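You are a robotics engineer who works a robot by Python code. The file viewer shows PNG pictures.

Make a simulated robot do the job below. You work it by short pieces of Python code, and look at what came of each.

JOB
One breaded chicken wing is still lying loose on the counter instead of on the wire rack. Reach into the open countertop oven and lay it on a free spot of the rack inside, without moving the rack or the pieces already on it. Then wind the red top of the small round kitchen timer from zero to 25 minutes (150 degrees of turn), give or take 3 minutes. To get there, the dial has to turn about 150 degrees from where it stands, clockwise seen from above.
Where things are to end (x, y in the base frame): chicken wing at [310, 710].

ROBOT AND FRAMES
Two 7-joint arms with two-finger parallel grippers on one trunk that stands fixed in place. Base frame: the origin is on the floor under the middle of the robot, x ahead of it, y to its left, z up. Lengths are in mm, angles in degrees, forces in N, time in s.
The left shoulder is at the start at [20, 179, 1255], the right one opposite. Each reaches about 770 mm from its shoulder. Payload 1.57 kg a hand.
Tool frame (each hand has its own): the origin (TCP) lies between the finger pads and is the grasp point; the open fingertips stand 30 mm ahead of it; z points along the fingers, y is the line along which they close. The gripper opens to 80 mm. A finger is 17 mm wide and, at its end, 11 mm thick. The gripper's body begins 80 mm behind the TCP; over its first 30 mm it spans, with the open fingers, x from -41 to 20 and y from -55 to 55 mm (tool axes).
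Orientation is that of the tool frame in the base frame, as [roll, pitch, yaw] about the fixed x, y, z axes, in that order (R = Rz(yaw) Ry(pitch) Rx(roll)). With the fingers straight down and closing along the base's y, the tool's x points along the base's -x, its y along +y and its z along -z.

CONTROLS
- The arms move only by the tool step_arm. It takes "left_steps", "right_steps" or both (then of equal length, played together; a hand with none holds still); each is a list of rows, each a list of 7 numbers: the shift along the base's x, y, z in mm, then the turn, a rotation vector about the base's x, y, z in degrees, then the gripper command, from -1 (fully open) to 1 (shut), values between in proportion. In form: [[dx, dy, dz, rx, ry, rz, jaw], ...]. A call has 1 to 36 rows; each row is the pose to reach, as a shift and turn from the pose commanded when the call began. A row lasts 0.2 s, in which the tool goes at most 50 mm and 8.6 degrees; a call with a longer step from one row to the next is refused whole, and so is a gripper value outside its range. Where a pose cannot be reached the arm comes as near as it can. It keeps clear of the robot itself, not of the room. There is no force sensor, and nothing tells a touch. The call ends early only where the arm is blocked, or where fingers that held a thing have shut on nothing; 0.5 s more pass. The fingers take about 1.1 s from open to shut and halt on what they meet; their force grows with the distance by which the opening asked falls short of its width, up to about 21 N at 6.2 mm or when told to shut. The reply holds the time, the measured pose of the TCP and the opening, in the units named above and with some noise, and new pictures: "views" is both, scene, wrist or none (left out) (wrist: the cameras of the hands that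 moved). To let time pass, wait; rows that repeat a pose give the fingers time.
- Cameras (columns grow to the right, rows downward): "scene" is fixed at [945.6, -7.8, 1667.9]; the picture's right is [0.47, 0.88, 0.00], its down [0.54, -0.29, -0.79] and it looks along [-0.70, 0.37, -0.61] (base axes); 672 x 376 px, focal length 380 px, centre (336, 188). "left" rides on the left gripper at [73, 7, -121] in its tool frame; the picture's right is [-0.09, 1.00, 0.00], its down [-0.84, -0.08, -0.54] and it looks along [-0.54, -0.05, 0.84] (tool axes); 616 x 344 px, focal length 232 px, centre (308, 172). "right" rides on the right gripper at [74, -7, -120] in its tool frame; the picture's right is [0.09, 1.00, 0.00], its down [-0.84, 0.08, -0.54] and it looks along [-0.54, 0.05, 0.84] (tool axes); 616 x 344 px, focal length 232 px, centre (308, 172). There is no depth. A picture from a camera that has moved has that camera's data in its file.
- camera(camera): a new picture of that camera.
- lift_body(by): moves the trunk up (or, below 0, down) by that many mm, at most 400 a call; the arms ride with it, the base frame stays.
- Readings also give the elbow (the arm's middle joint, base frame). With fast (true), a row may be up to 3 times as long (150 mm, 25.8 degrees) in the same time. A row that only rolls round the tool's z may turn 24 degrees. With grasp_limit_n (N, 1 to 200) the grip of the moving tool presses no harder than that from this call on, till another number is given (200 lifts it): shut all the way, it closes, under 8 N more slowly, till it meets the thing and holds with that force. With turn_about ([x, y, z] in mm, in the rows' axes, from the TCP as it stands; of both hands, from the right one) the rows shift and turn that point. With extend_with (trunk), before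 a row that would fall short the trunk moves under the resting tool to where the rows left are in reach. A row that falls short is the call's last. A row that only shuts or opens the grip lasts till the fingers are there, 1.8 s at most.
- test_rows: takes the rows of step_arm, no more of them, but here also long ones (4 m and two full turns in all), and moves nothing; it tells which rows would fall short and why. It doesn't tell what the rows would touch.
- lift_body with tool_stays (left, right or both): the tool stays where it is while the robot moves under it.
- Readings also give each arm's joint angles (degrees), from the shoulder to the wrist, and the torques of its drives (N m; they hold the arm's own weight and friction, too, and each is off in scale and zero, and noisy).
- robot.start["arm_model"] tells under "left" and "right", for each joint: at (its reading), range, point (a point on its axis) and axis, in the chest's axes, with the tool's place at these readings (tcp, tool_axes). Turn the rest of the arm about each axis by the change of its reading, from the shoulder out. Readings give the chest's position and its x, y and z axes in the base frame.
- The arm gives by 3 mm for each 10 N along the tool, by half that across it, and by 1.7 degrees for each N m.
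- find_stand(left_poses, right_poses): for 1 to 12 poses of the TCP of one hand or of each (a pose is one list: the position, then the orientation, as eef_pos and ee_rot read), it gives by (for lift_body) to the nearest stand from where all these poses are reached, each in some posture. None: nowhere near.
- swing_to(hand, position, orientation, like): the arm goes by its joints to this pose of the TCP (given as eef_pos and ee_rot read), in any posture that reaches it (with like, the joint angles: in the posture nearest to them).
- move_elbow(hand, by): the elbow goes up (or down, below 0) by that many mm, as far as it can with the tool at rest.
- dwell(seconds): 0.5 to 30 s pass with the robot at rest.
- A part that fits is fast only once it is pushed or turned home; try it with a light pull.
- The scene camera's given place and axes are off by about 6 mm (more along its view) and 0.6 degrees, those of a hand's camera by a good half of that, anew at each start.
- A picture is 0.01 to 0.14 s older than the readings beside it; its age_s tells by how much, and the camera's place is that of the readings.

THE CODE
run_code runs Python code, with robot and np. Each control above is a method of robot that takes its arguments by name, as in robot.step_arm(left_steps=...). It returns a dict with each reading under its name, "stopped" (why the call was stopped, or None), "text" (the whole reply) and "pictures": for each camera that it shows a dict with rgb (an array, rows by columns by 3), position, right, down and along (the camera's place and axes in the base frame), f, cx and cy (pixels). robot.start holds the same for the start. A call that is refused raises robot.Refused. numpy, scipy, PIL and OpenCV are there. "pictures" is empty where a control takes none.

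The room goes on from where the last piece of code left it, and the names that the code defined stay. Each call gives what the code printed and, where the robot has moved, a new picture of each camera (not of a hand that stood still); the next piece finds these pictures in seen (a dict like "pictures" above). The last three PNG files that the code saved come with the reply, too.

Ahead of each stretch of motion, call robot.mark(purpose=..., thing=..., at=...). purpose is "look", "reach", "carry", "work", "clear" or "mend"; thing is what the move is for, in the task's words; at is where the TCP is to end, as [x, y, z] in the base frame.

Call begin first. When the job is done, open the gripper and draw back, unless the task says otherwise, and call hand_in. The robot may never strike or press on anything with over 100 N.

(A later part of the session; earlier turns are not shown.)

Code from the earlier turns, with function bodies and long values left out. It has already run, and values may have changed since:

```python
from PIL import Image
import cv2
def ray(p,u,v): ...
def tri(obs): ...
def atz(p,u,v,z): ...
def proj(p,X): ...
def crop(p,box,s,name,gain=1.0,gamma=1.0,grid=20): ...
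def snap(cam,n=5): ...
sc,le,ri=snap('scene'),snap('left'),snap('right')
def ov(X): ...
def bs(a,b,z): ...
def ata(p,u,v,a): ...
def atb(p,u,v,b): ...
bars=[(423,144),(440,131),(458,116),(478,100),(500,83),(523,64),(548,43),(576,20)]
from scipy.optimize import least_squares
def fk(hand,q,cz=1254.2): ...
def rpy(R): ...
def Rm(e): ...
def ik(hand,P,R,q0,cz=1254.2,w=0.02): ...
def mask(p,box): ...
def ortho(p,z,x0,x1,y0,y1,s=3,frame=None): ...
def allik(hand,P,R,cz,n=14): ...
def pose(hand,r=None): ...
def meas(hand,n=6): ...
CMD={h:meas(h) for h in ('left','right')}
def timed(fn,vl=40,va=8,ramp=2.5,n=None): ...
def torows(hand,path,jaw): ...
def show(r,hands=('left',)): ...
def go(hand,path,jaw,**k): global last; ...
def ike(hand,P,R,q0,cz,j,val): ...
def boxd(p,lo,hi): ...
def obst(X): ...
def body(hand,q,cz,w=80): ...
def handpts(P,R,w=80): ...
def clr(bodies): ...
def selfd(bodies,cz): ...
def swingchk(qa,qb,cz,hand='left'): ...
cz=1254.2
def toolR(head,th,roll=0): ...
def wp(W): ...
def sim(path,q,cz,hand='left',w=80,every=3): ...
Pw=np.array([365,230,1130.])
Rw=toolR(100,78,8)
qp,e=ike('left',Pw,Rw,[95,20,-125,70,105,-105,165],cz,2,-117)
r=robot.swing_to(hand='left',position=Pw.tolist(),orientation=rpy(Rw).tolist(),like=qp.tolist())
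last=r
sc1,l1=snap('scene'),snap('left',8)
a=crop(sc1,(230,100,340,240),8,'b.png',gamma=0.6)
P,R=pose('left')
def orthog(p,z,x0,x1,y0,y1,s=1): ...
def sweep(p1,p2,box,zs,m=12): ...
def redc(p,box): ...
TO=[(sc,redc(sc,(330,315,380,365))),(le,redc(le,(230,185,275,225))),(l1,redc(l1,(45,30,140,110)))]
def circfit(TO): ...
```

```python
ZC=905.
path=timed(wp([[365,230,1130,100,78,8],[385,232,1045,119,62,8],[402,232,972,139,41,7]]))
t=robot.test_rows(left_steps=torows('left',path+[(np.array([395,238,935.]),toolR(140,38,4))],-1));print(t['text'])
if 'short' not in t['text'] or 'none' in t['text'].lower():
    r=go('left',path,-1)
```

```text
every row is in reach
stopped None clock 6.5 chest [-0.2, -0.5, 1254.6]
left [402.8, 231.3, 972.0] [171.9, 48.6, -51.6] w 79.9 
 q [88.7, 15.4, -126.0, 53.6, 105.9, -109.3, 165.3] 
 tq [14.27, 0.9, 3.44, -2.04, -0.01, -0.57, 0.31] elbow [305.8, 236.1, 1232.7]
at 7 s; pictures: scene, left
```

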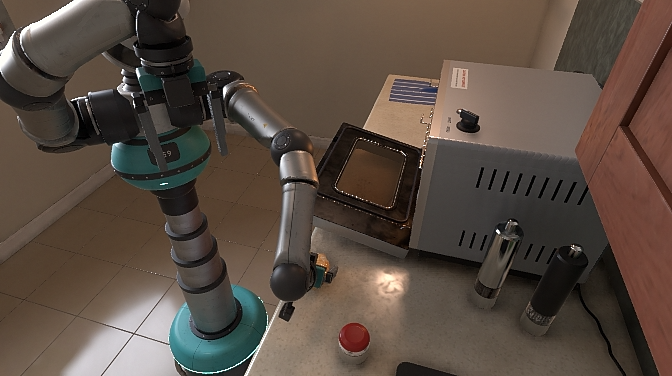

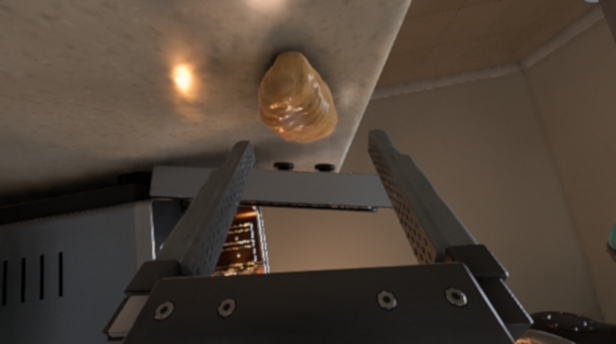

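```python
l2=snap('left');print(l2['position'])
def overlay(p,box,s,pts,name,flip=True,gamma=0.7,lines=()):
    a=crop(p,box,s,name,gamma=gamma,grid=0)
    f=lambda X:tuple(map(int,(proj(p,X)-box[:2])*s))
    for X in pts: cv2.circle(a,f(X),3,(0,255,0),-1)
    for L in lines:
        for X,Y in zip(L,L[1:]): cv2.line(a,f(X),f(Y),(0,255,255),1)
    Image.fromarray(a[::-1,::-1] if flip else a).save(name)
Pg=np.array([395,237.5,935.]);Rg=toolR(140,38,4)
def fing(P,R,w): return [[P+R@np.array([x,s*w/2,z]) for x,z in((8.5,-10),(8.5,30),(-8.5,30),(-8.5,-10))] for s in(-1,1)]
overlay(l2,(220,30,400,180),6,[[381,249,z] for z in (905,915,925,935,945)],'a.png',lines=fing(Pg,Rg,80)+fing(*pose('left'),80))
print([np.round(f[1],1) for f in fing(Pg,Rg,102)])
sweep(l1,l2,(430,480,235,290),(899,902,905,908,911))
crop(l2,(200,195,290,285),10,'b.png',gamma=0.7)
```

```text
[496.2 128.3 997.1]
[array([414.9, 286.5, 907. ]), array([346.1, 211.3, 912.7])]
899 0.18 [-12 -12] | 902 0.17 [-12 -12] | 905 0.16 [-12 -12] | 908 0.13 [-12 -10] | 911 0.09 [-12  -7] |
at 7 s; pictures: a.png, b.png
```

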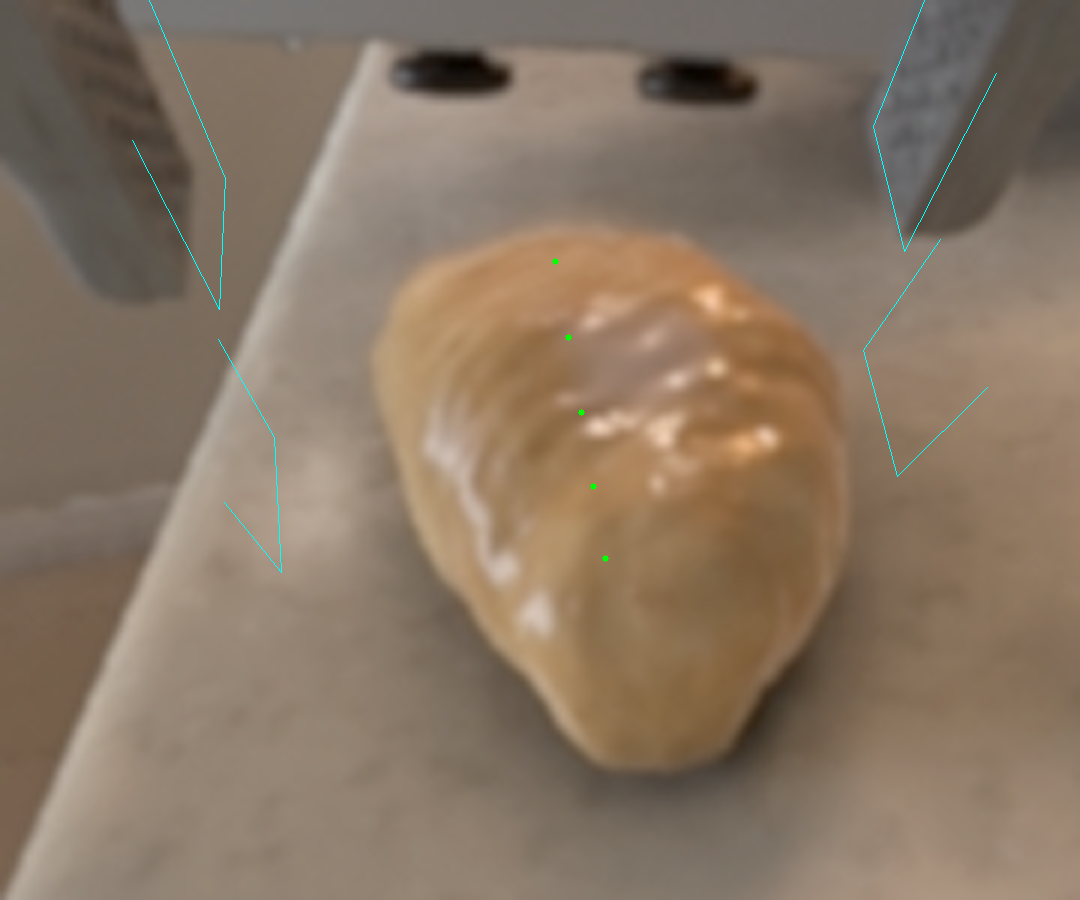

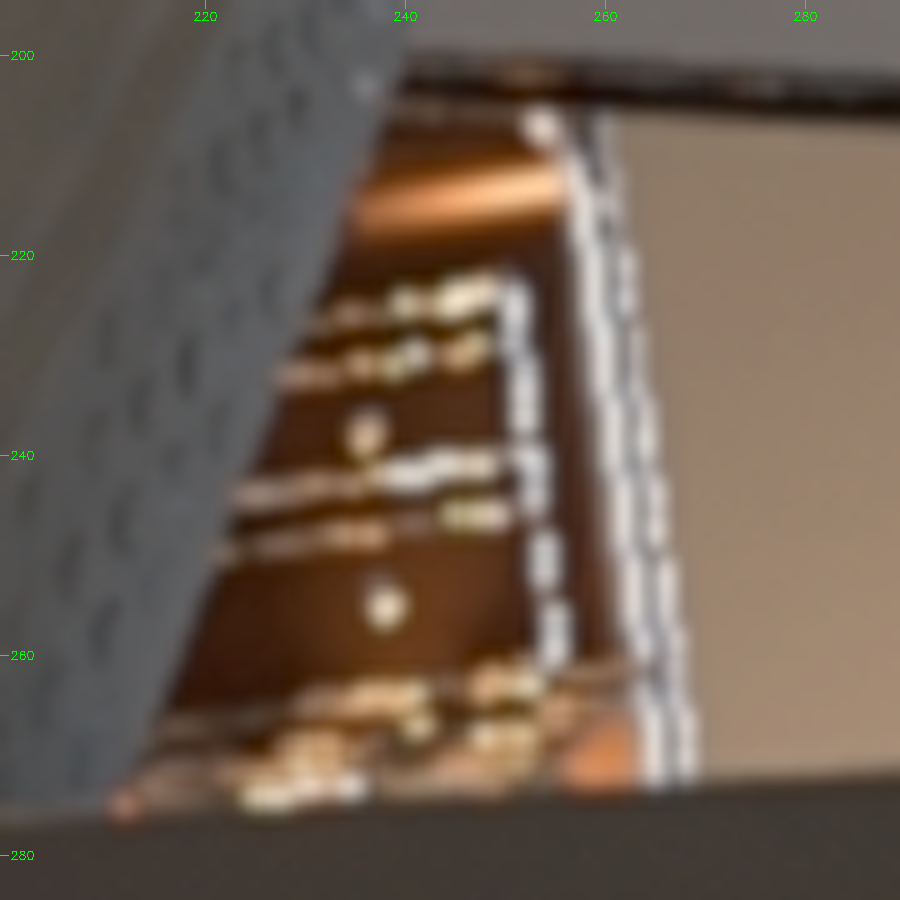

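```python
print(tri([(l2,290,51),(l1,254,36)]))
path=timed(wp([[402,232,972,139,41,7],[394,238.5,936,140,38,4.5]]),vl=14,ramp=2)
n=len(path)
r=go('left',path+[path[-1]],[-1]*n+[1],grasp_limit_n=12)
```

```text
(array([420.4, 208.9, 914.9]), array([0.9, 0.9]))
stopped None clock 9.9 chest [-0.3, -0.5, 1254.6]
left [395.1, 239.2, 937.2] [174.4, 52.1, -47.0] w 50.3 
 q [82.2, 12.5, -127.0, 45.2, 104.1, -109.2, 165.3] 
 tq [12.32, -0.14, 2.91, -1.96, 0.2, -0.28, 0.08] elbow [305.7, 219.4, 1196.5]
at 10 s; pictures: scene, left
```

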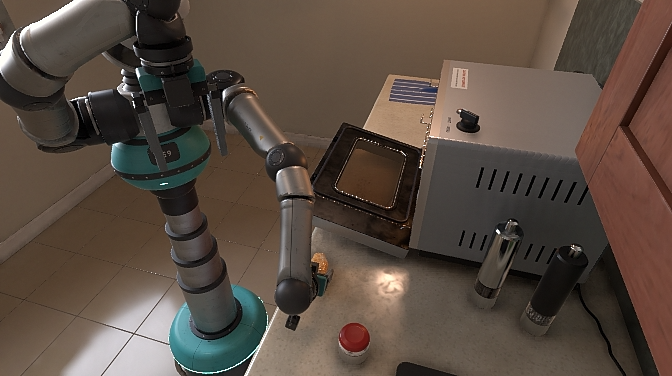

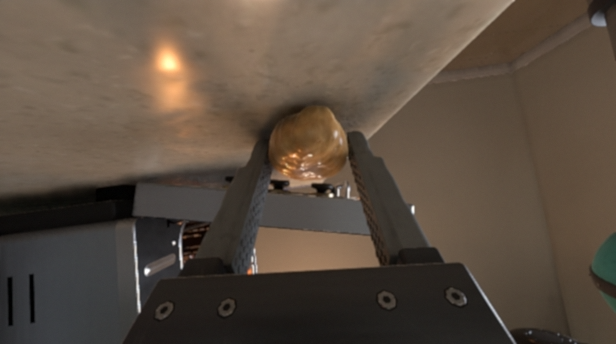

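```python
l3=snap('left');Pg,Rg=pose('left')
wingT=np.array([[*(Rg.T@(np.array(p)-Pg)),r_] for p,r_ in (([381,251,924],22),([346,278,922],16),([413,220,920],15))])
print(wingT)
def handpts(P,R,w=80):
    T=[(0,0,-210,45),(0,0,-180,38),(0,0,-155,38),(0,0,-135,34),(80,7,-132,20)]
    T+=[(0,s*(w/2+6),z,9) for s in(-1,1) for z in (22,0,-30,-60)]
    T+=[(x,s*50,z,0) for s in(-1,1) for z in (-80,-122) for x in(-21,21)]
    T+=[(-41,s*18,z,0) for s in(-1,1) for z in (-80,-100,-120)]
    T=np.array(T,float)
    if w==50:T=np.vstack([T,wingT])
    return np.c_[T[:,:3]@R.T+P,T[:,3]]
qn=np.array(last['left_joint angles'])
st=[394,238.5,936,140,38,4.5]
cands=[[st,[*bs(-190,-125,1030),128,42,6],[*bs(-140,-20,1095),85,45,5],[*bs(-105,110,1140),60,40,4.5],[*bs(-70,220,1190),60,32,4.5]],
[st,[*bs(-190,-125,1030),128,42,6],[*bs(-130,-10,1095),95,45,5],[*bs(-95,130,1130),75,38,4.5],[*bs(-65,225,1185),65,30,4.5]]]
for W in cands:
    path=timed(wp(W));sim(path[1:],qn,cz,w=50)
    print(len(path),robot.test_rows(left_steps=torows('left',path,1))['text'])
```

```text
[[ -0.8   0.1  22.6  22. ]
 [-26.    3.7  58.8  16. ]
 [ 29.7   1.  -10.1  15. ]]
   0 [  89.3   16.8 -125.8   55.8  104.4 -110.3  166.4] 0.0 [-262.   -61.6 1233.8]
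   3 [ 105.8   29.1 -126.    86.5   95.7 -109.   160. ] 0.0 [-237.8   -1.9 1310.6]
   6 [ 118.5   46.5 -131.2  112.7   79.2 -104.7  145.8] 0.0 [-228.1   94.5 1340.9]
   9 [ 137.4   79.9 -138.8  134.2   52.6 -106.   110.9] 0.0 [-262.7  252.3 1290.8]
   12 [ 136.4  114.7 -116.4  137.5   36.  -102.6   64.2] 0.0 [-354.6  332.5 1174.1]
   15 [ 135.8  123.5 -104.6  131.9   34.7  -94.2   47.1] 0.0 [-389.2  343.  1150.4]
err 0.0 {'counter': 35, 'top': 37, 'sideR': 39, 'sideL': 185, 'latch': 59, 'knob': 145, 'door': 38, 'timer': 65, 'cab': 252} 80
17 every row is in reach
   0 [  89.    16.6 -125.9   55.6  104.3 -110.1  166.4] 0.0 [-262.6  -62.2 1232.6]
   3 [ 106.3   30.2 -126.1   86.4   95.9 -109.3  159.8] 0.0 [-236.     3.8 1312. ]
   6 [ 122.    53.2 -133.2  112.9   76.8 -105.9  141.5] 0.0 [-229.6  130.4 1339.1]
   9 [ 138.1   86.9 -138.8  130.6   46.7 -112.1  108.8] 0.0 [-275.2  273.7 1265.4]
   12 [ 133.5  117.4 -114.3  133.8   28.4 -100.9   63.9] 0.0 [-367.5  338.8 1169.3]
   14 [ 133.3  122.  -107.2  131.6   29.   -94.7   53.7] 0.0 [-386.1  344.5 1158. ]
err 0.0 {'counter': 33, 'top': 39, 'sideR': 48, 'sideL': 175, 'latch': 62, 'knob': 148, 'door': 37, 'timer': 64, 'cab': 246} 88
16 every row is in reach
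at 10 s; pictures: scene
```

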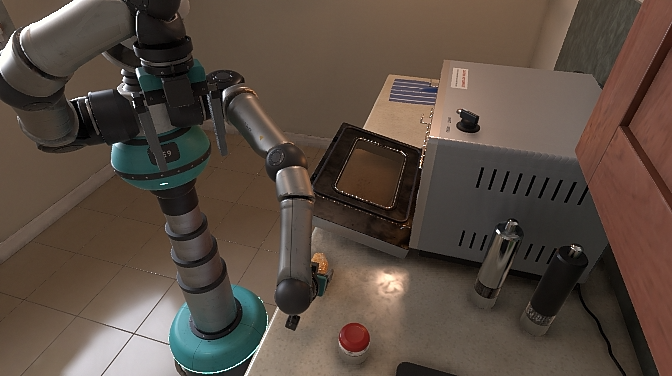

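```python
robot.mark(purpose='carry',thing='chicken wing',at=[304,694,1135])
W=[st,[*bs(-190,-128,1035),128,42,6],[*bs(-132,-10,1100),92,45,5],[*bs(-98,130,1135),72,38,4.5],[*bs(-68,222,1185),65,30,4.5]]
path=timed(wp(W),vl=32,va=6,ramp=3.5)
t=robot.test_rows(left_steps=torows('left',path,1))['text'];print(len(path),t)
if t.startswith('every'): r=go('left',path,1)
```

```text
21 every row is in reach
stopped None clock 14.5 chest [-0.1, 0.6, 1255.6]
left [241.6, 578.1, 1185.5] [171.7, 59.5, -124.3] w 46.7 
 q [122.9, 120.4, -101.7, 132.5, 31.2, -92.7, 59.5] 
 tq [0.6, -5.49, 6.02, 0.45, -0.91, 0.35, 0.26] elbow [-80.8, 442.9, 1184.1]
at 15 s; pictures: scene, left
```

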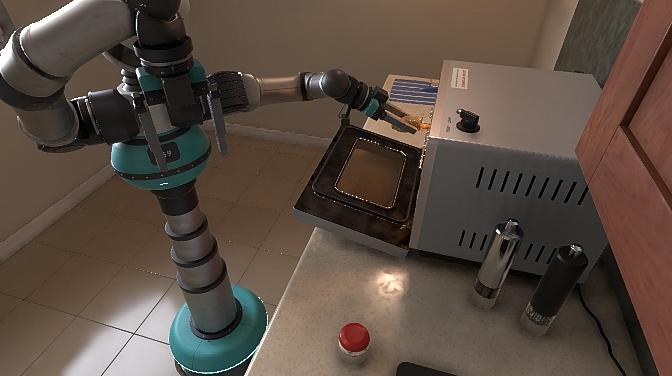

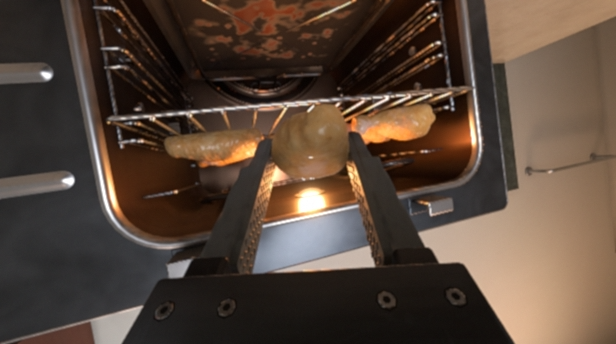

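```python
l4=snap('left',8);sc4=snap('scene');print(ov(l4['position']))
crop(l4,(90,70,300,260),6,'a.png',gamma=0.8)
crop(l4,(290,60,510,230),6,'b.png',gamma=0.8)
a=crop(sc4,(370,95,440,155),10,'c.png',gamma=0.8,grid=10)
b=crop(l3,(250,85,370,205),5,'c.png',gamma=0.8)
Image.fromarray(np.hstack([a,b])).save('c.png')
```

```text
[-205.8  185.3 1183.5]
at 15 s; pictures: a.png, b.png, c.png
```

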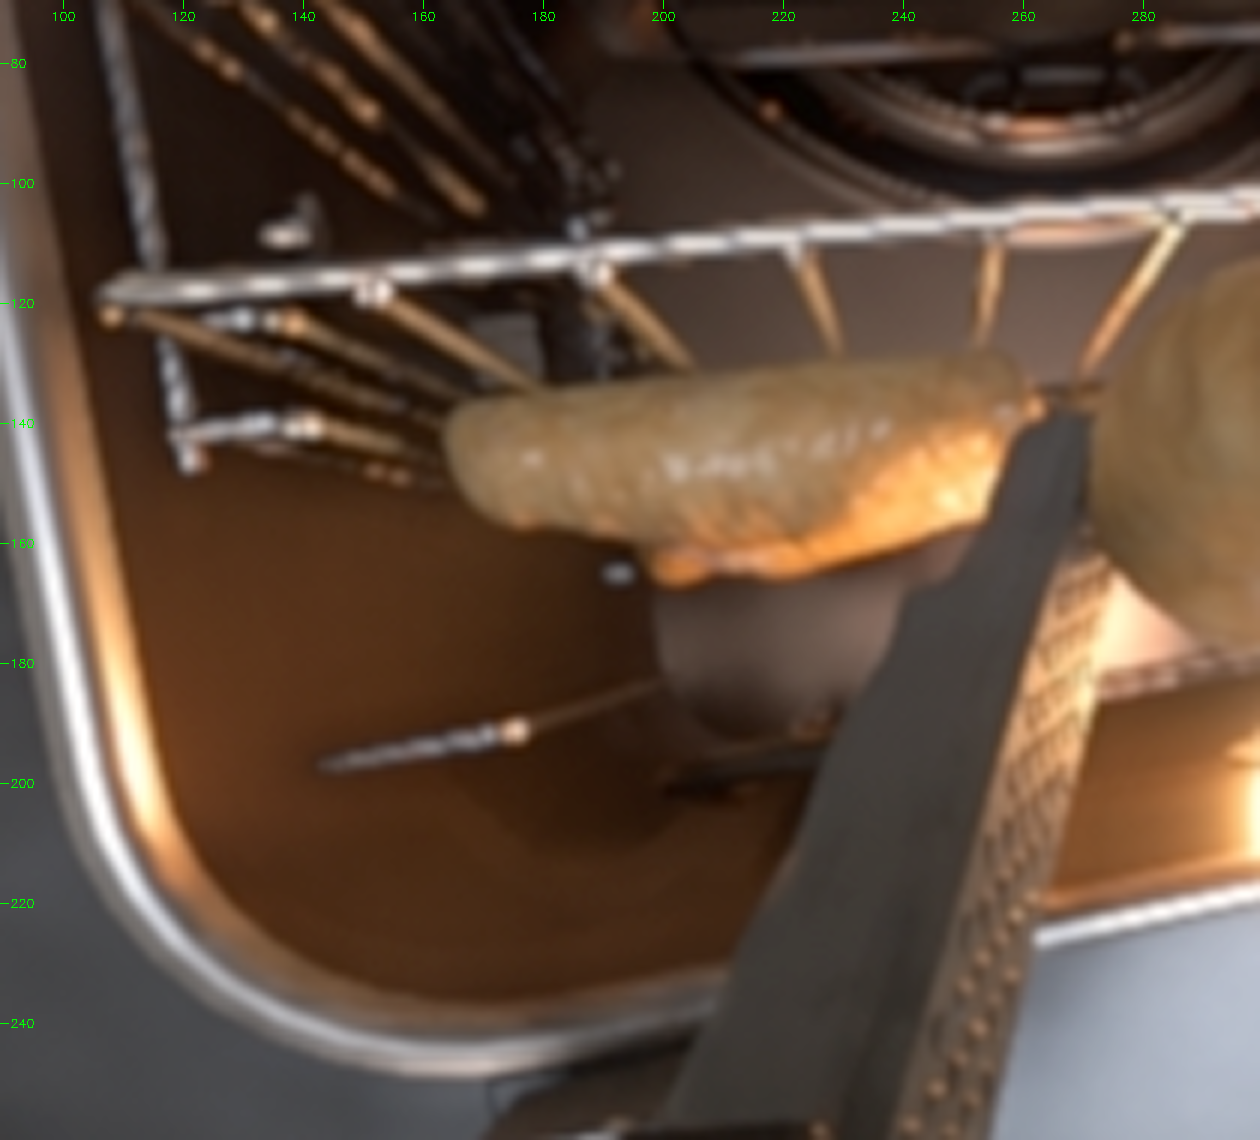

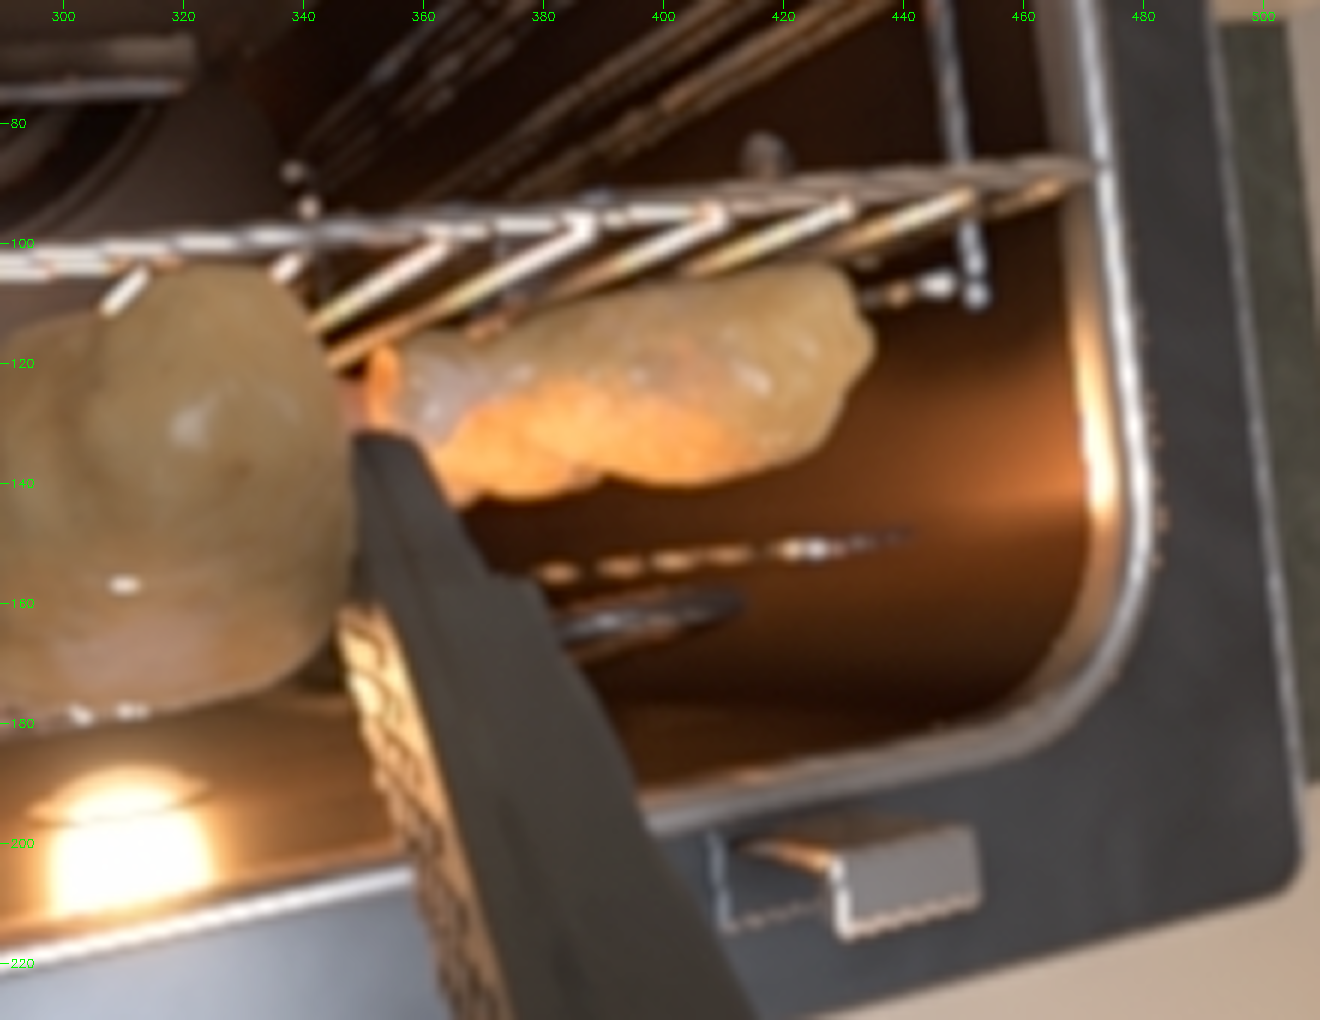

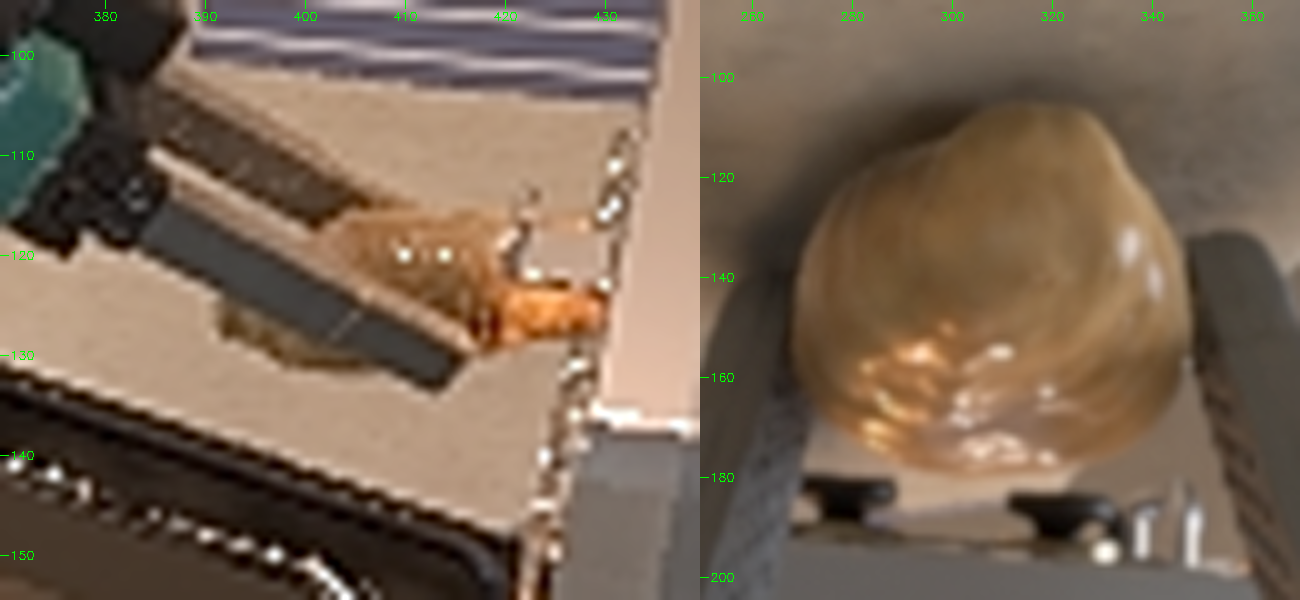

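```python
b4=[(107,119),(151,116),(188,113),(222,110),(255,107),(287,104),(315,101),(341,99),(366,97),(389,95),(411,93),(432,91),(452,89),(470,87)]
for u,v in zip(bars,b4):
    x,e=tri([(le,u[0]+.5,u[1]+.5),(l4,v[0]+.5,v[1]+.5)]);print(ov(x),e)
for n,uv in dict(top=(263,226),top2=(357,205),top3=(400,195),top4=(170,246),sr=(95,170),sl=(478,140),corner=(507,205),tedge=(260,272)).items(): print(n,ov(ata(l4,*uv,0)))
print('piece1 ends',[ (ov(x),e) for x,e in (tri([(le,463,175),(l4,164,143)]),tri([(le,554,128),(l4,262,137)]))])
for z in (1100,1110,1120):
    print(z,[ov(atz(l4,*uv,z)) for uv in ((351,118),(370,112),(395,107),(425,103),(435,117),(255,128),(170,136),(268,135))])
Image.fromarray(np.hstack([ortho(c,1115,-20,300,70,470,2,'oven') for c in (le,l4)])).save('a.png')
crop(ri,(545,0,616,50),16,'b.png',gamma=0.6,grid=10)
crop(l1,(295,180,420,272),10,'c.png',gamma=0.6,grid=10)
```

```text
[ -10.4  100.1 1133.3] [2.6 2.6]
[  -7.7  125.5 1132.6] [1.3 1.3]
[  -7.9  150.7 1132.6] [1.1 1.1]
[  -7.3  176.  1132.4] [1.2 1.2]
[  -5.5  202.1 1131.7] [0.9 0.9]
[  -5.   228.9 1131. ] [0.1 0.1]
[  -5.2  254.7 1130.5] [0.2 0.2]
[  -5.6  280.3 1130.8] [0.1 0.1]
top [   0.   191.9 1232.6]
top2 [   0.   283.1 1231.9]
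top3 [   0.   332.2 1231.1]
top4 [  -0.   118.5 1232.6]
sr [   0.    79.1 1165.5]
sl [  -0.   443.1 1187.9]
corner [  -0.   475.2 1269.7]
tedge [  -0.   183.1 1271.6]
piece1 ends [(array([  65.7,  109.1, 1141.4]), array([0.6, 0.6])), (array([  82.6,  212.5, 1145.4]), array([2.3, 2.3]))]
1100 [array([ 274.3,  429.5, 1100. ]), array([ 227.6,  450.6, 1100. ]), array([ 202.5,  493. , 1100. ]), array([ 192.6,  557.4, 1100. ]), array([ 424.8,  806.6, 1100. ]), array([ 270.2,  215.9, 1100. ]), array([ 258.8,   65.4, 1100. ]), array([ 390.3,  252.9, 1100. ])]
1110 [array([ 216.8,  400.2, 1110. ]), array([ 175.7,  418.8, 1110. ]), array([ 153.6,  456.1, 1110. ]), array([ 144.9,  512.9, 1110. ]), array([ 349.3,  732.2, 1110. ]), array([ 213.2,  212.3, 1110. ]), array([ 203.2,   79.8, 1110. ]), array([ 318.9,  244.8, 1110. ])]
1120 [array([ 159.3,  371. , 1120. ]), array([ 123.8,  387. , 1120. ]), array([ 104.7,  419.3, 1120. ]), array([  97.2,  468.3, 1120. ]), array([ 273.8,  657.8, 1120. ]), array([ 156.2,  208.6, 1120. ]), array([ 147.5,   94.1, 1120. ]), array([ 247.5,  236.7, 1120. ])]
at 15 s; pictures: a.png, b.png, c.png
```

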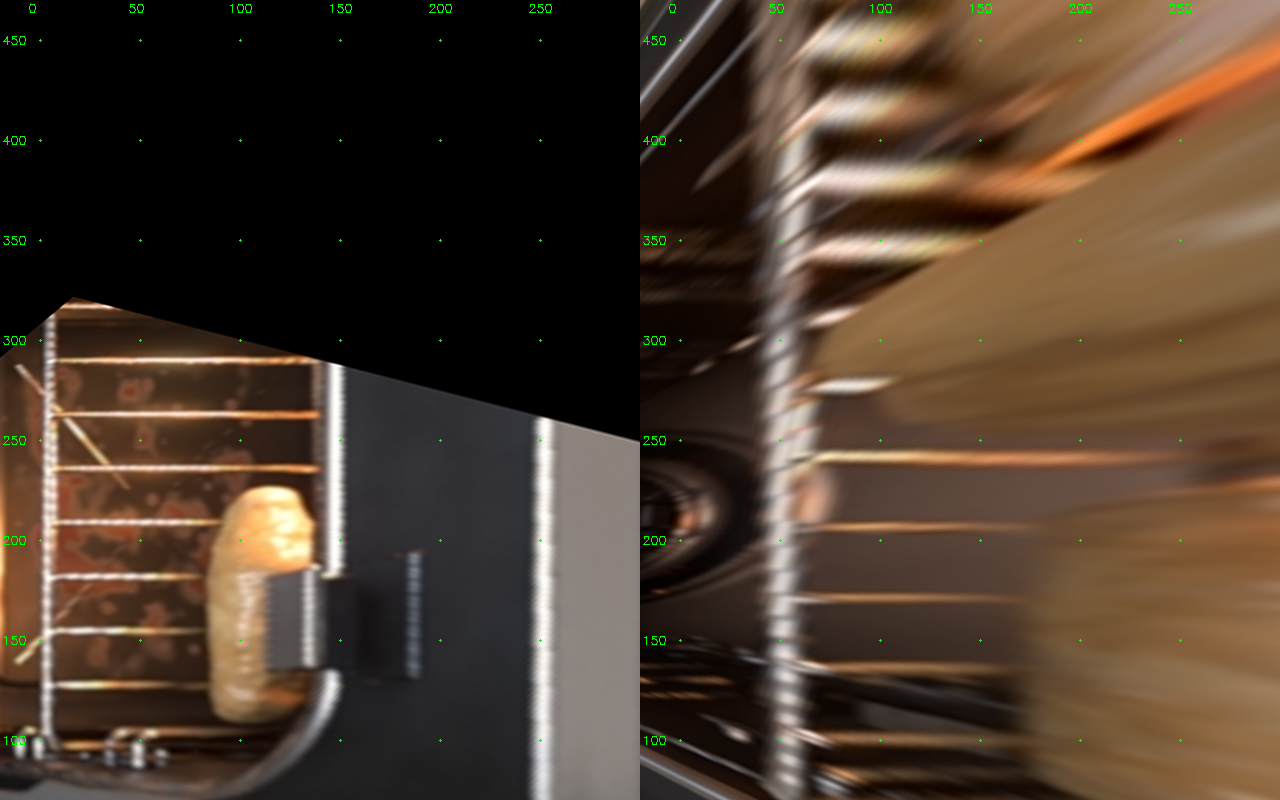

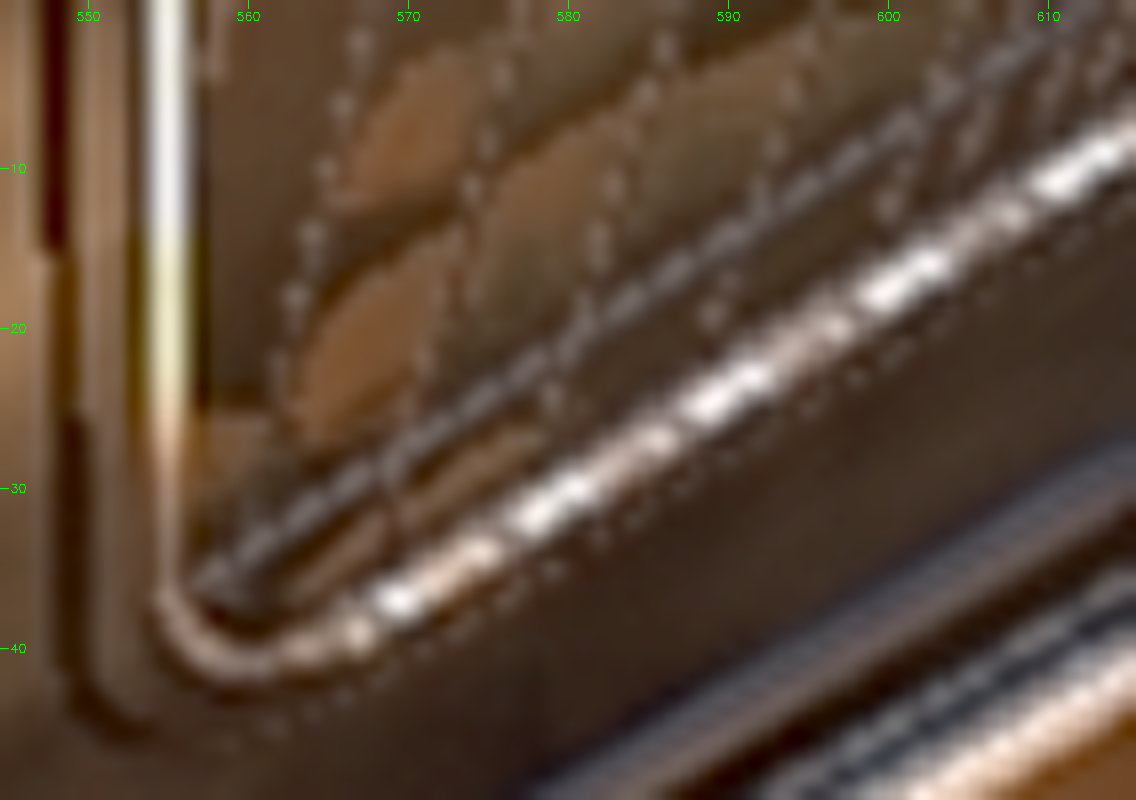

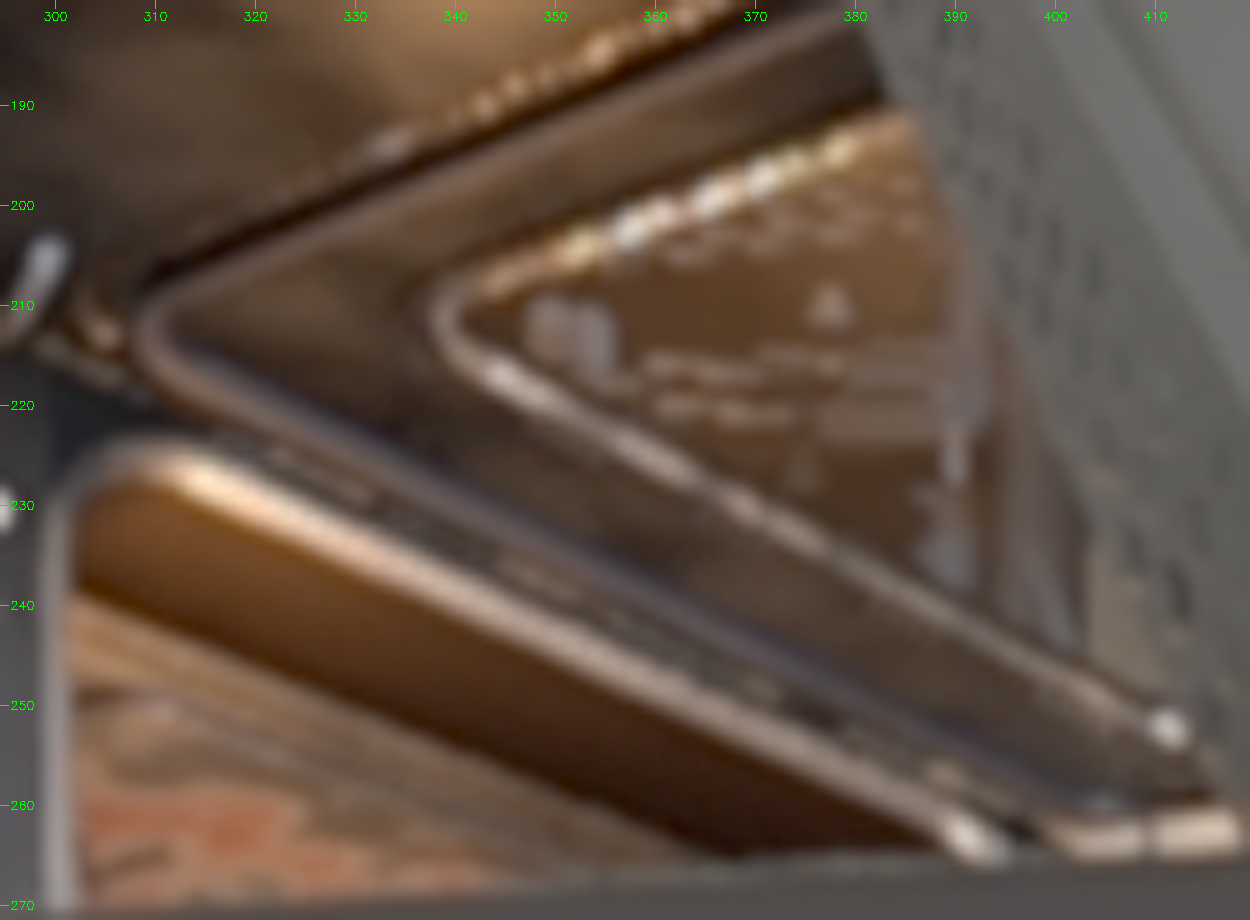

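```python
def atx(p,u,v,x):
    o,d=ray(p,u,v);return o+d*(x-o[0])/d[0]
print('box',[atx(sc,u,v,398.6+41)-[398.6,34.9,1354.8] for u,v in((170,107),(193,104),(165,79),(189,76))])
print('tips',[atx(sc,u,v,398.6+8.5)-[398.6,34.9,1354.8] for u,v in((163,171),(224.5,156))])
print('teal',[atx(sc,u,v,398.6+20)-[398.6,34.9,1354.8] for u,v in((143,91),(205,81))])
for a_,z_,t_ in ((38,1184,22),(44,1166,23),(44,1162,24)):
    P=bs(a_,259,z_);R=toolR(61,t_,4.5)
    print([ov(P+R@np.array(t)) for t in((-41,20,-80),(-41,-20,-80),(-21,-50,-80),(-21,50,-80),(8.5,42,30),(8.5,-42,30),*wingT[:,:3])])
```

```text
box [array([ 41. , -18. ,  91.6]), array([41. , 10.9, 89.4]), array([ 41. , -14.4, 128.9]), array([ 41. ,  14.5, 127.4])]
tips [array([  8.5, -51.5, -19.9]), array([  8.5,  42.2, -21.6])]
teal [array([ 20. , -43.1, 110.8]), array([ 20. ,  35.8, 109.1])]
[array([ -22.6,  259. , 1253.3]), array([ -12.8,  220.4, 1250.4]), array([ -13. ,  190.8, 1229.7]), array([ -37.6,  287.5, 1237. ]), array([  51.1,  307. , 1168. ]), array([  71.9,  225.8, 1161.8]), array([  58.4,  264.9, 1176.3]), array([  99.4,  278.3, 1186.3]), array([  17.5,  256.6, 1160.4])]
[array([ -15.5,  259.3, 1236.3]), array([  -5.6,  220.7, 1233.4]), array([  -6.2,  191. , 1212.9]), array([ -30.7,  287.7, 1220.1]), array([  56.9,  306.9, 1149.5]), array([  77.5,  225.7, 1143.4]), array([  64.3,  264.8, 1157.9]), array([ 105.4,  278.4, 1167.2]), array([  23.1,  256.4, 1142.8])]
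[array([ -14.3,  259.7, 1233.3]), array([  -4.5,  221. , 1230.4]), array([  -5.4,  191.3, 1210.1]), array([ -29.8,  288. , 1217.2]), array([  56.6,  306.9, 1145.1]), array([  77.1,  225.6, 1139. ]), array([  64.2,  264.8, 1153.5]), array([ 105.4,  278.4, 1162. ]), array([  22.7,  256.3, 1139.1])]
at 15 s; pictures: none, as the robot has not moved
```

```python
W=[[*bs(-68,222,1185),65,30,4.5],[*bs(-20,252,1185),62,24,4.5],[*bs(36,259,1182),61,22,4.5]]
path=timed(wp(W),vl=18,va=4,ramp=3)
t=robot.test_rows(left_steps=torows('left',path,1))['text'];print(len(path),t)
if t.startswith('every'):
    r=go('left',path,1)
    l5=snap('left',8);sc5=snap('scene');print(ov(l5['position']),ov(pose('left')[0]))
    crop(l5,(130,50,490,260),4,'a.png',gamma=0.8)
    crop(sc5,(380,80,460,170),10,'b.png',gamma=0.7,grid=10)
```

```text
9 every row is in reach
stopped None clock 16.8 chest [-0.2, 0.6, 1254.3]
left [288.4, 678.6, 1182.3] [168.7, 67.4, -131.1] w 46.6 
 q [124.3, 115.9, -108.6, 108.8, 24.3, -66.2, 54.4] 
 tq [1.83, -7.46, 7.42, 1.58, -0.75, 0.42, 0.23] elbow [-57.5, 453.1, 1188.6]
[-101.6  233.3 1159.1] [  35.4  259.6 1182.3]
at 17 s; pictures: scene, left, a.png, b.png
```

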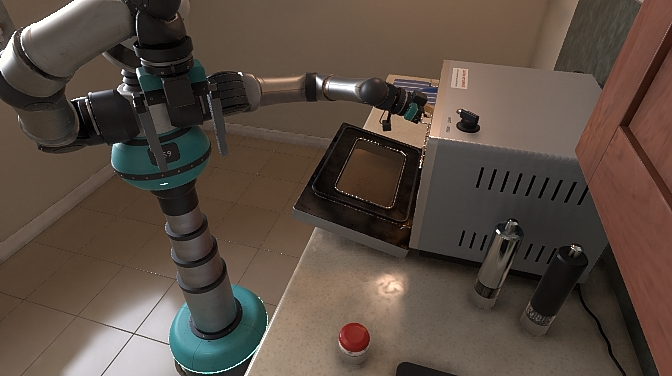

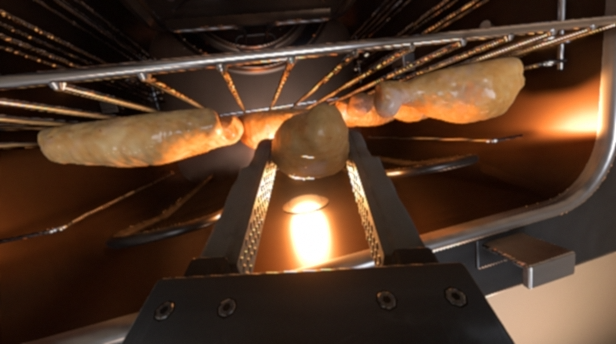

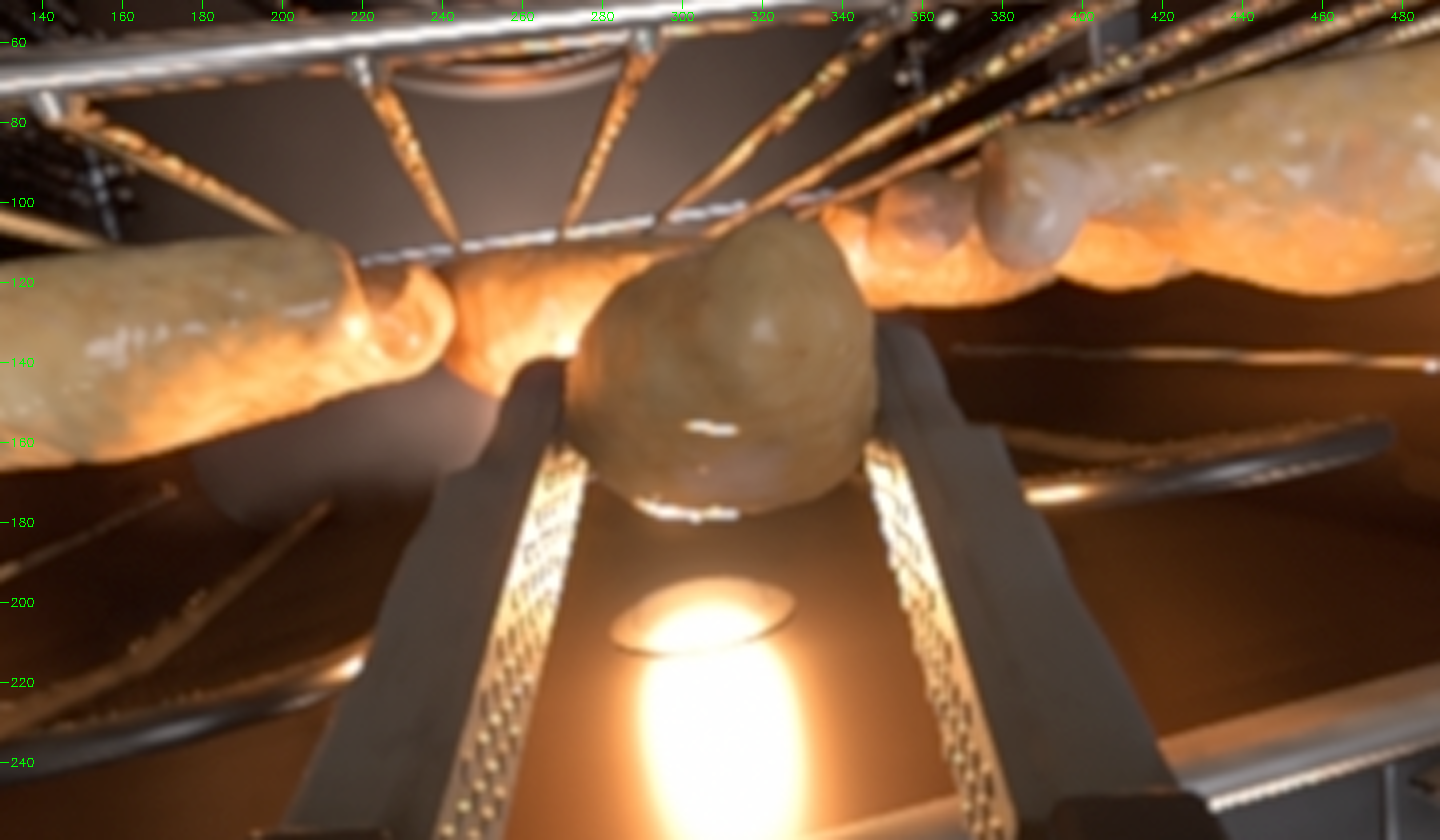

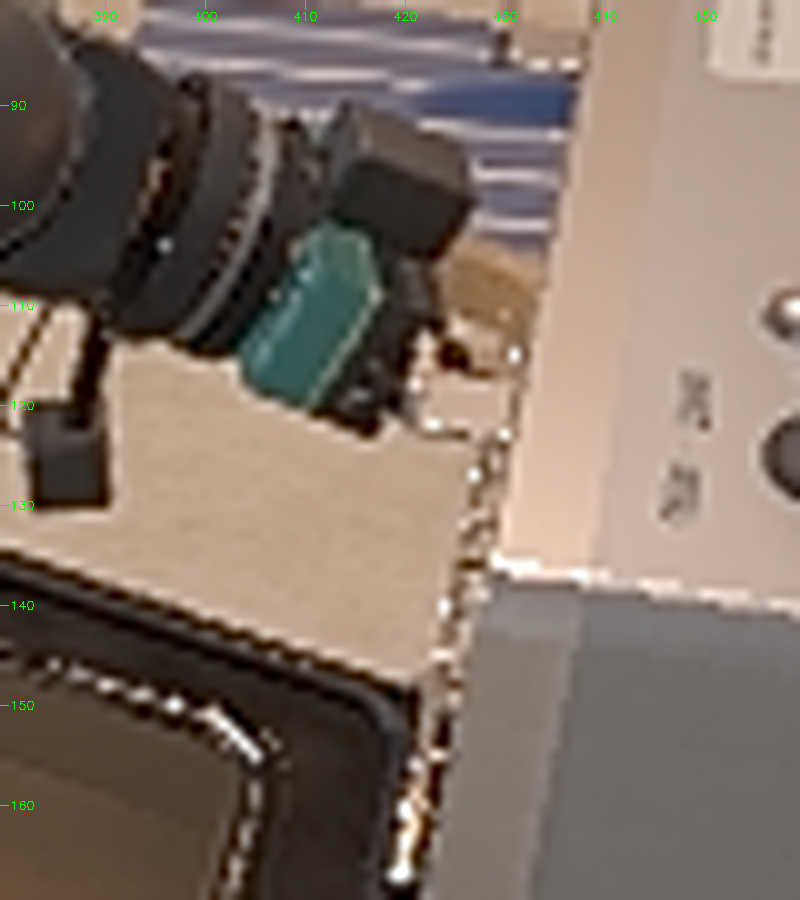

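```python
for n,o in dict(p2=[(l5,374,98),(l4,351,124)],p2b=[(l5,524,66),(l4,434,113)],p1=[(l5,216,120),(l4,259,134),(le,554,128)],r2=[(l5,243,128),(l4,264,137)],bar=[(l5,220,62),(l4,287,104),(le,523.5,64.5)],bar2=[(l5,290,54),(l4,315,101),(le,548.5,43.5)],bar0=[(l5,141,71),(l4,255,107),(le,500.5,83.5)]).items():
    x,e=tri(o);print(n,ov(x),e)
for z in (1131,1133,1135):
    print(z,[ov(atz(l5,*uv,z)) for uv in ((224,75),(244,110),(287,68),(272,106),(340,66),(296,104),(260,112),(234,116),(360,93),(385,82),(205,108))])
o,d=ray(l5,325,103);print([ov(o+d*k) for k in (115,125,135)])
o,d=ray(l5,295,115);print([ov(o+d*k) for k in (135,145,155)])
```

```text
p2 [  48.6  314.1 1146. ] [0.5 0.5]
p2b [  34.7  422.1 1143.5] [3.1 3.1]
p1 [  82.4  209.6 1142.7] [3.3 3.  6.1]
r2 [ 123.4  219.3 1144. ] [5.2 5.2]
bar [  -6.4  227.3 1131. ] [2.3 1.  1.6]
bar2 [  -5.5  253.5 1130. ] [1.9 0.8 1.1]
bar0 [  -7.2  200.9 1131.7] [2.1 0.3 2.4]
1131 [array([   7.3,  224.6, 1131. ]), array([ 138.6,  225.6, 1131. ]), array([   7.6,  251.9, 1131. ]), array([ 138.5,  253.1, 1131. ]), array([  14.9,  279.9, 1131. ]), array([ 150.8,  279.6, 1131. ]), array([ 178.9,  241.6, 1131. ]), array([ 181.2,  212. , 1131. ]), array([ 134.3,  345.8, 1131. ]), array([  84.2,  345.4, 1131. ]), array([  92. ,  199.1, 1131. ])]
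1133 [array([  -0.4,  225.2, 1133. ]), array([ 121.5,  226.2, 1133. ]), array([  -0.2,  250.6, 1133. ]), array([ 121.4,  251.7, 1133. ]), array([   6.6,  276.6, 1133. ]), array([ 132.8,  276.3, 1133. ]), array([ 158.9,  241. , 1133. ]), array([ 161.1,  213.5, 1133. ]), array([ 117.5,  337.8, 1133. ]), array([  71. ,  337.4, 1133. ]), array([  78.2,  201.5, 1133. ])]
1135 [array([  -8.2,  225.8, 1135. ]), array([ 104.4,  226.7, 1135. ]), array([  -8. ,  249.3, 1135. ]), array([ 104.3,  250.3, 1135. ]), array([  -1.7,  273.2, 1135. ]), array([ 114.8,  273. , 1135. ]), array([ 138.9,  240.4, 1135. ]), array([ 141.,  215., 1135.]), array([ 100.8,  329.8, 1135. ]), array([  57.8,  329.5, 1135. ]), array([  64.4,  203.9, 1135. ])]
[array([   7.7,  267.2, 1148.4]), array([  17.3,  270.2, 1147.4]), array([  26.8,  273.1, 1146.5])]
[array([  31.2,  256. , 1150.2]), array([  41. ,  257.7, 1149.5]), array([  50.8,  259.4, 1148.8])]
at 17 s; pictures: none, as the robot has not moved
```

```python
W=[[*bs(36,259,1182),61,22,4.5],[*bs(44,255.5,1176),61,22.5,4.5],[*bs(45.5,255,1165.5),61,23,4.5]]
path=timed(wp(W),vl=7,va=4,ramp=2)
r=go('left',path,1)
l6=snap('left',8);sc6=snap('scene');print(ov(l6['position']),ov(pose('left')[0]))
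crop(l6,(170,60,450,210),5,'a.png',gamma=0.8)
crop(sc6,(380,80,460,170),10,'b.png',gamma=0.7,grid=10)
```

```text
stopped None clock 18.3 chest [-0.2, 0.6, 1254.3]
left [298.7, 681.5, 1164.7] [169.2, 66.4, -130.6] w 46.6 
 q [123.6, 114.0, -111.6, 105.9, 23.7, -64.1, 57.1] 
 tq [1.78, -7.19, 7.15, 0.86, -0.63, 0.39, 0.17] elbow [-50.6, 457.6, 1196.4]
[ -91.5  229.2 1146.1] [  44.7  254.4 1164.7]
at 18 s; pictures: scene, left, a.png, b.png
```

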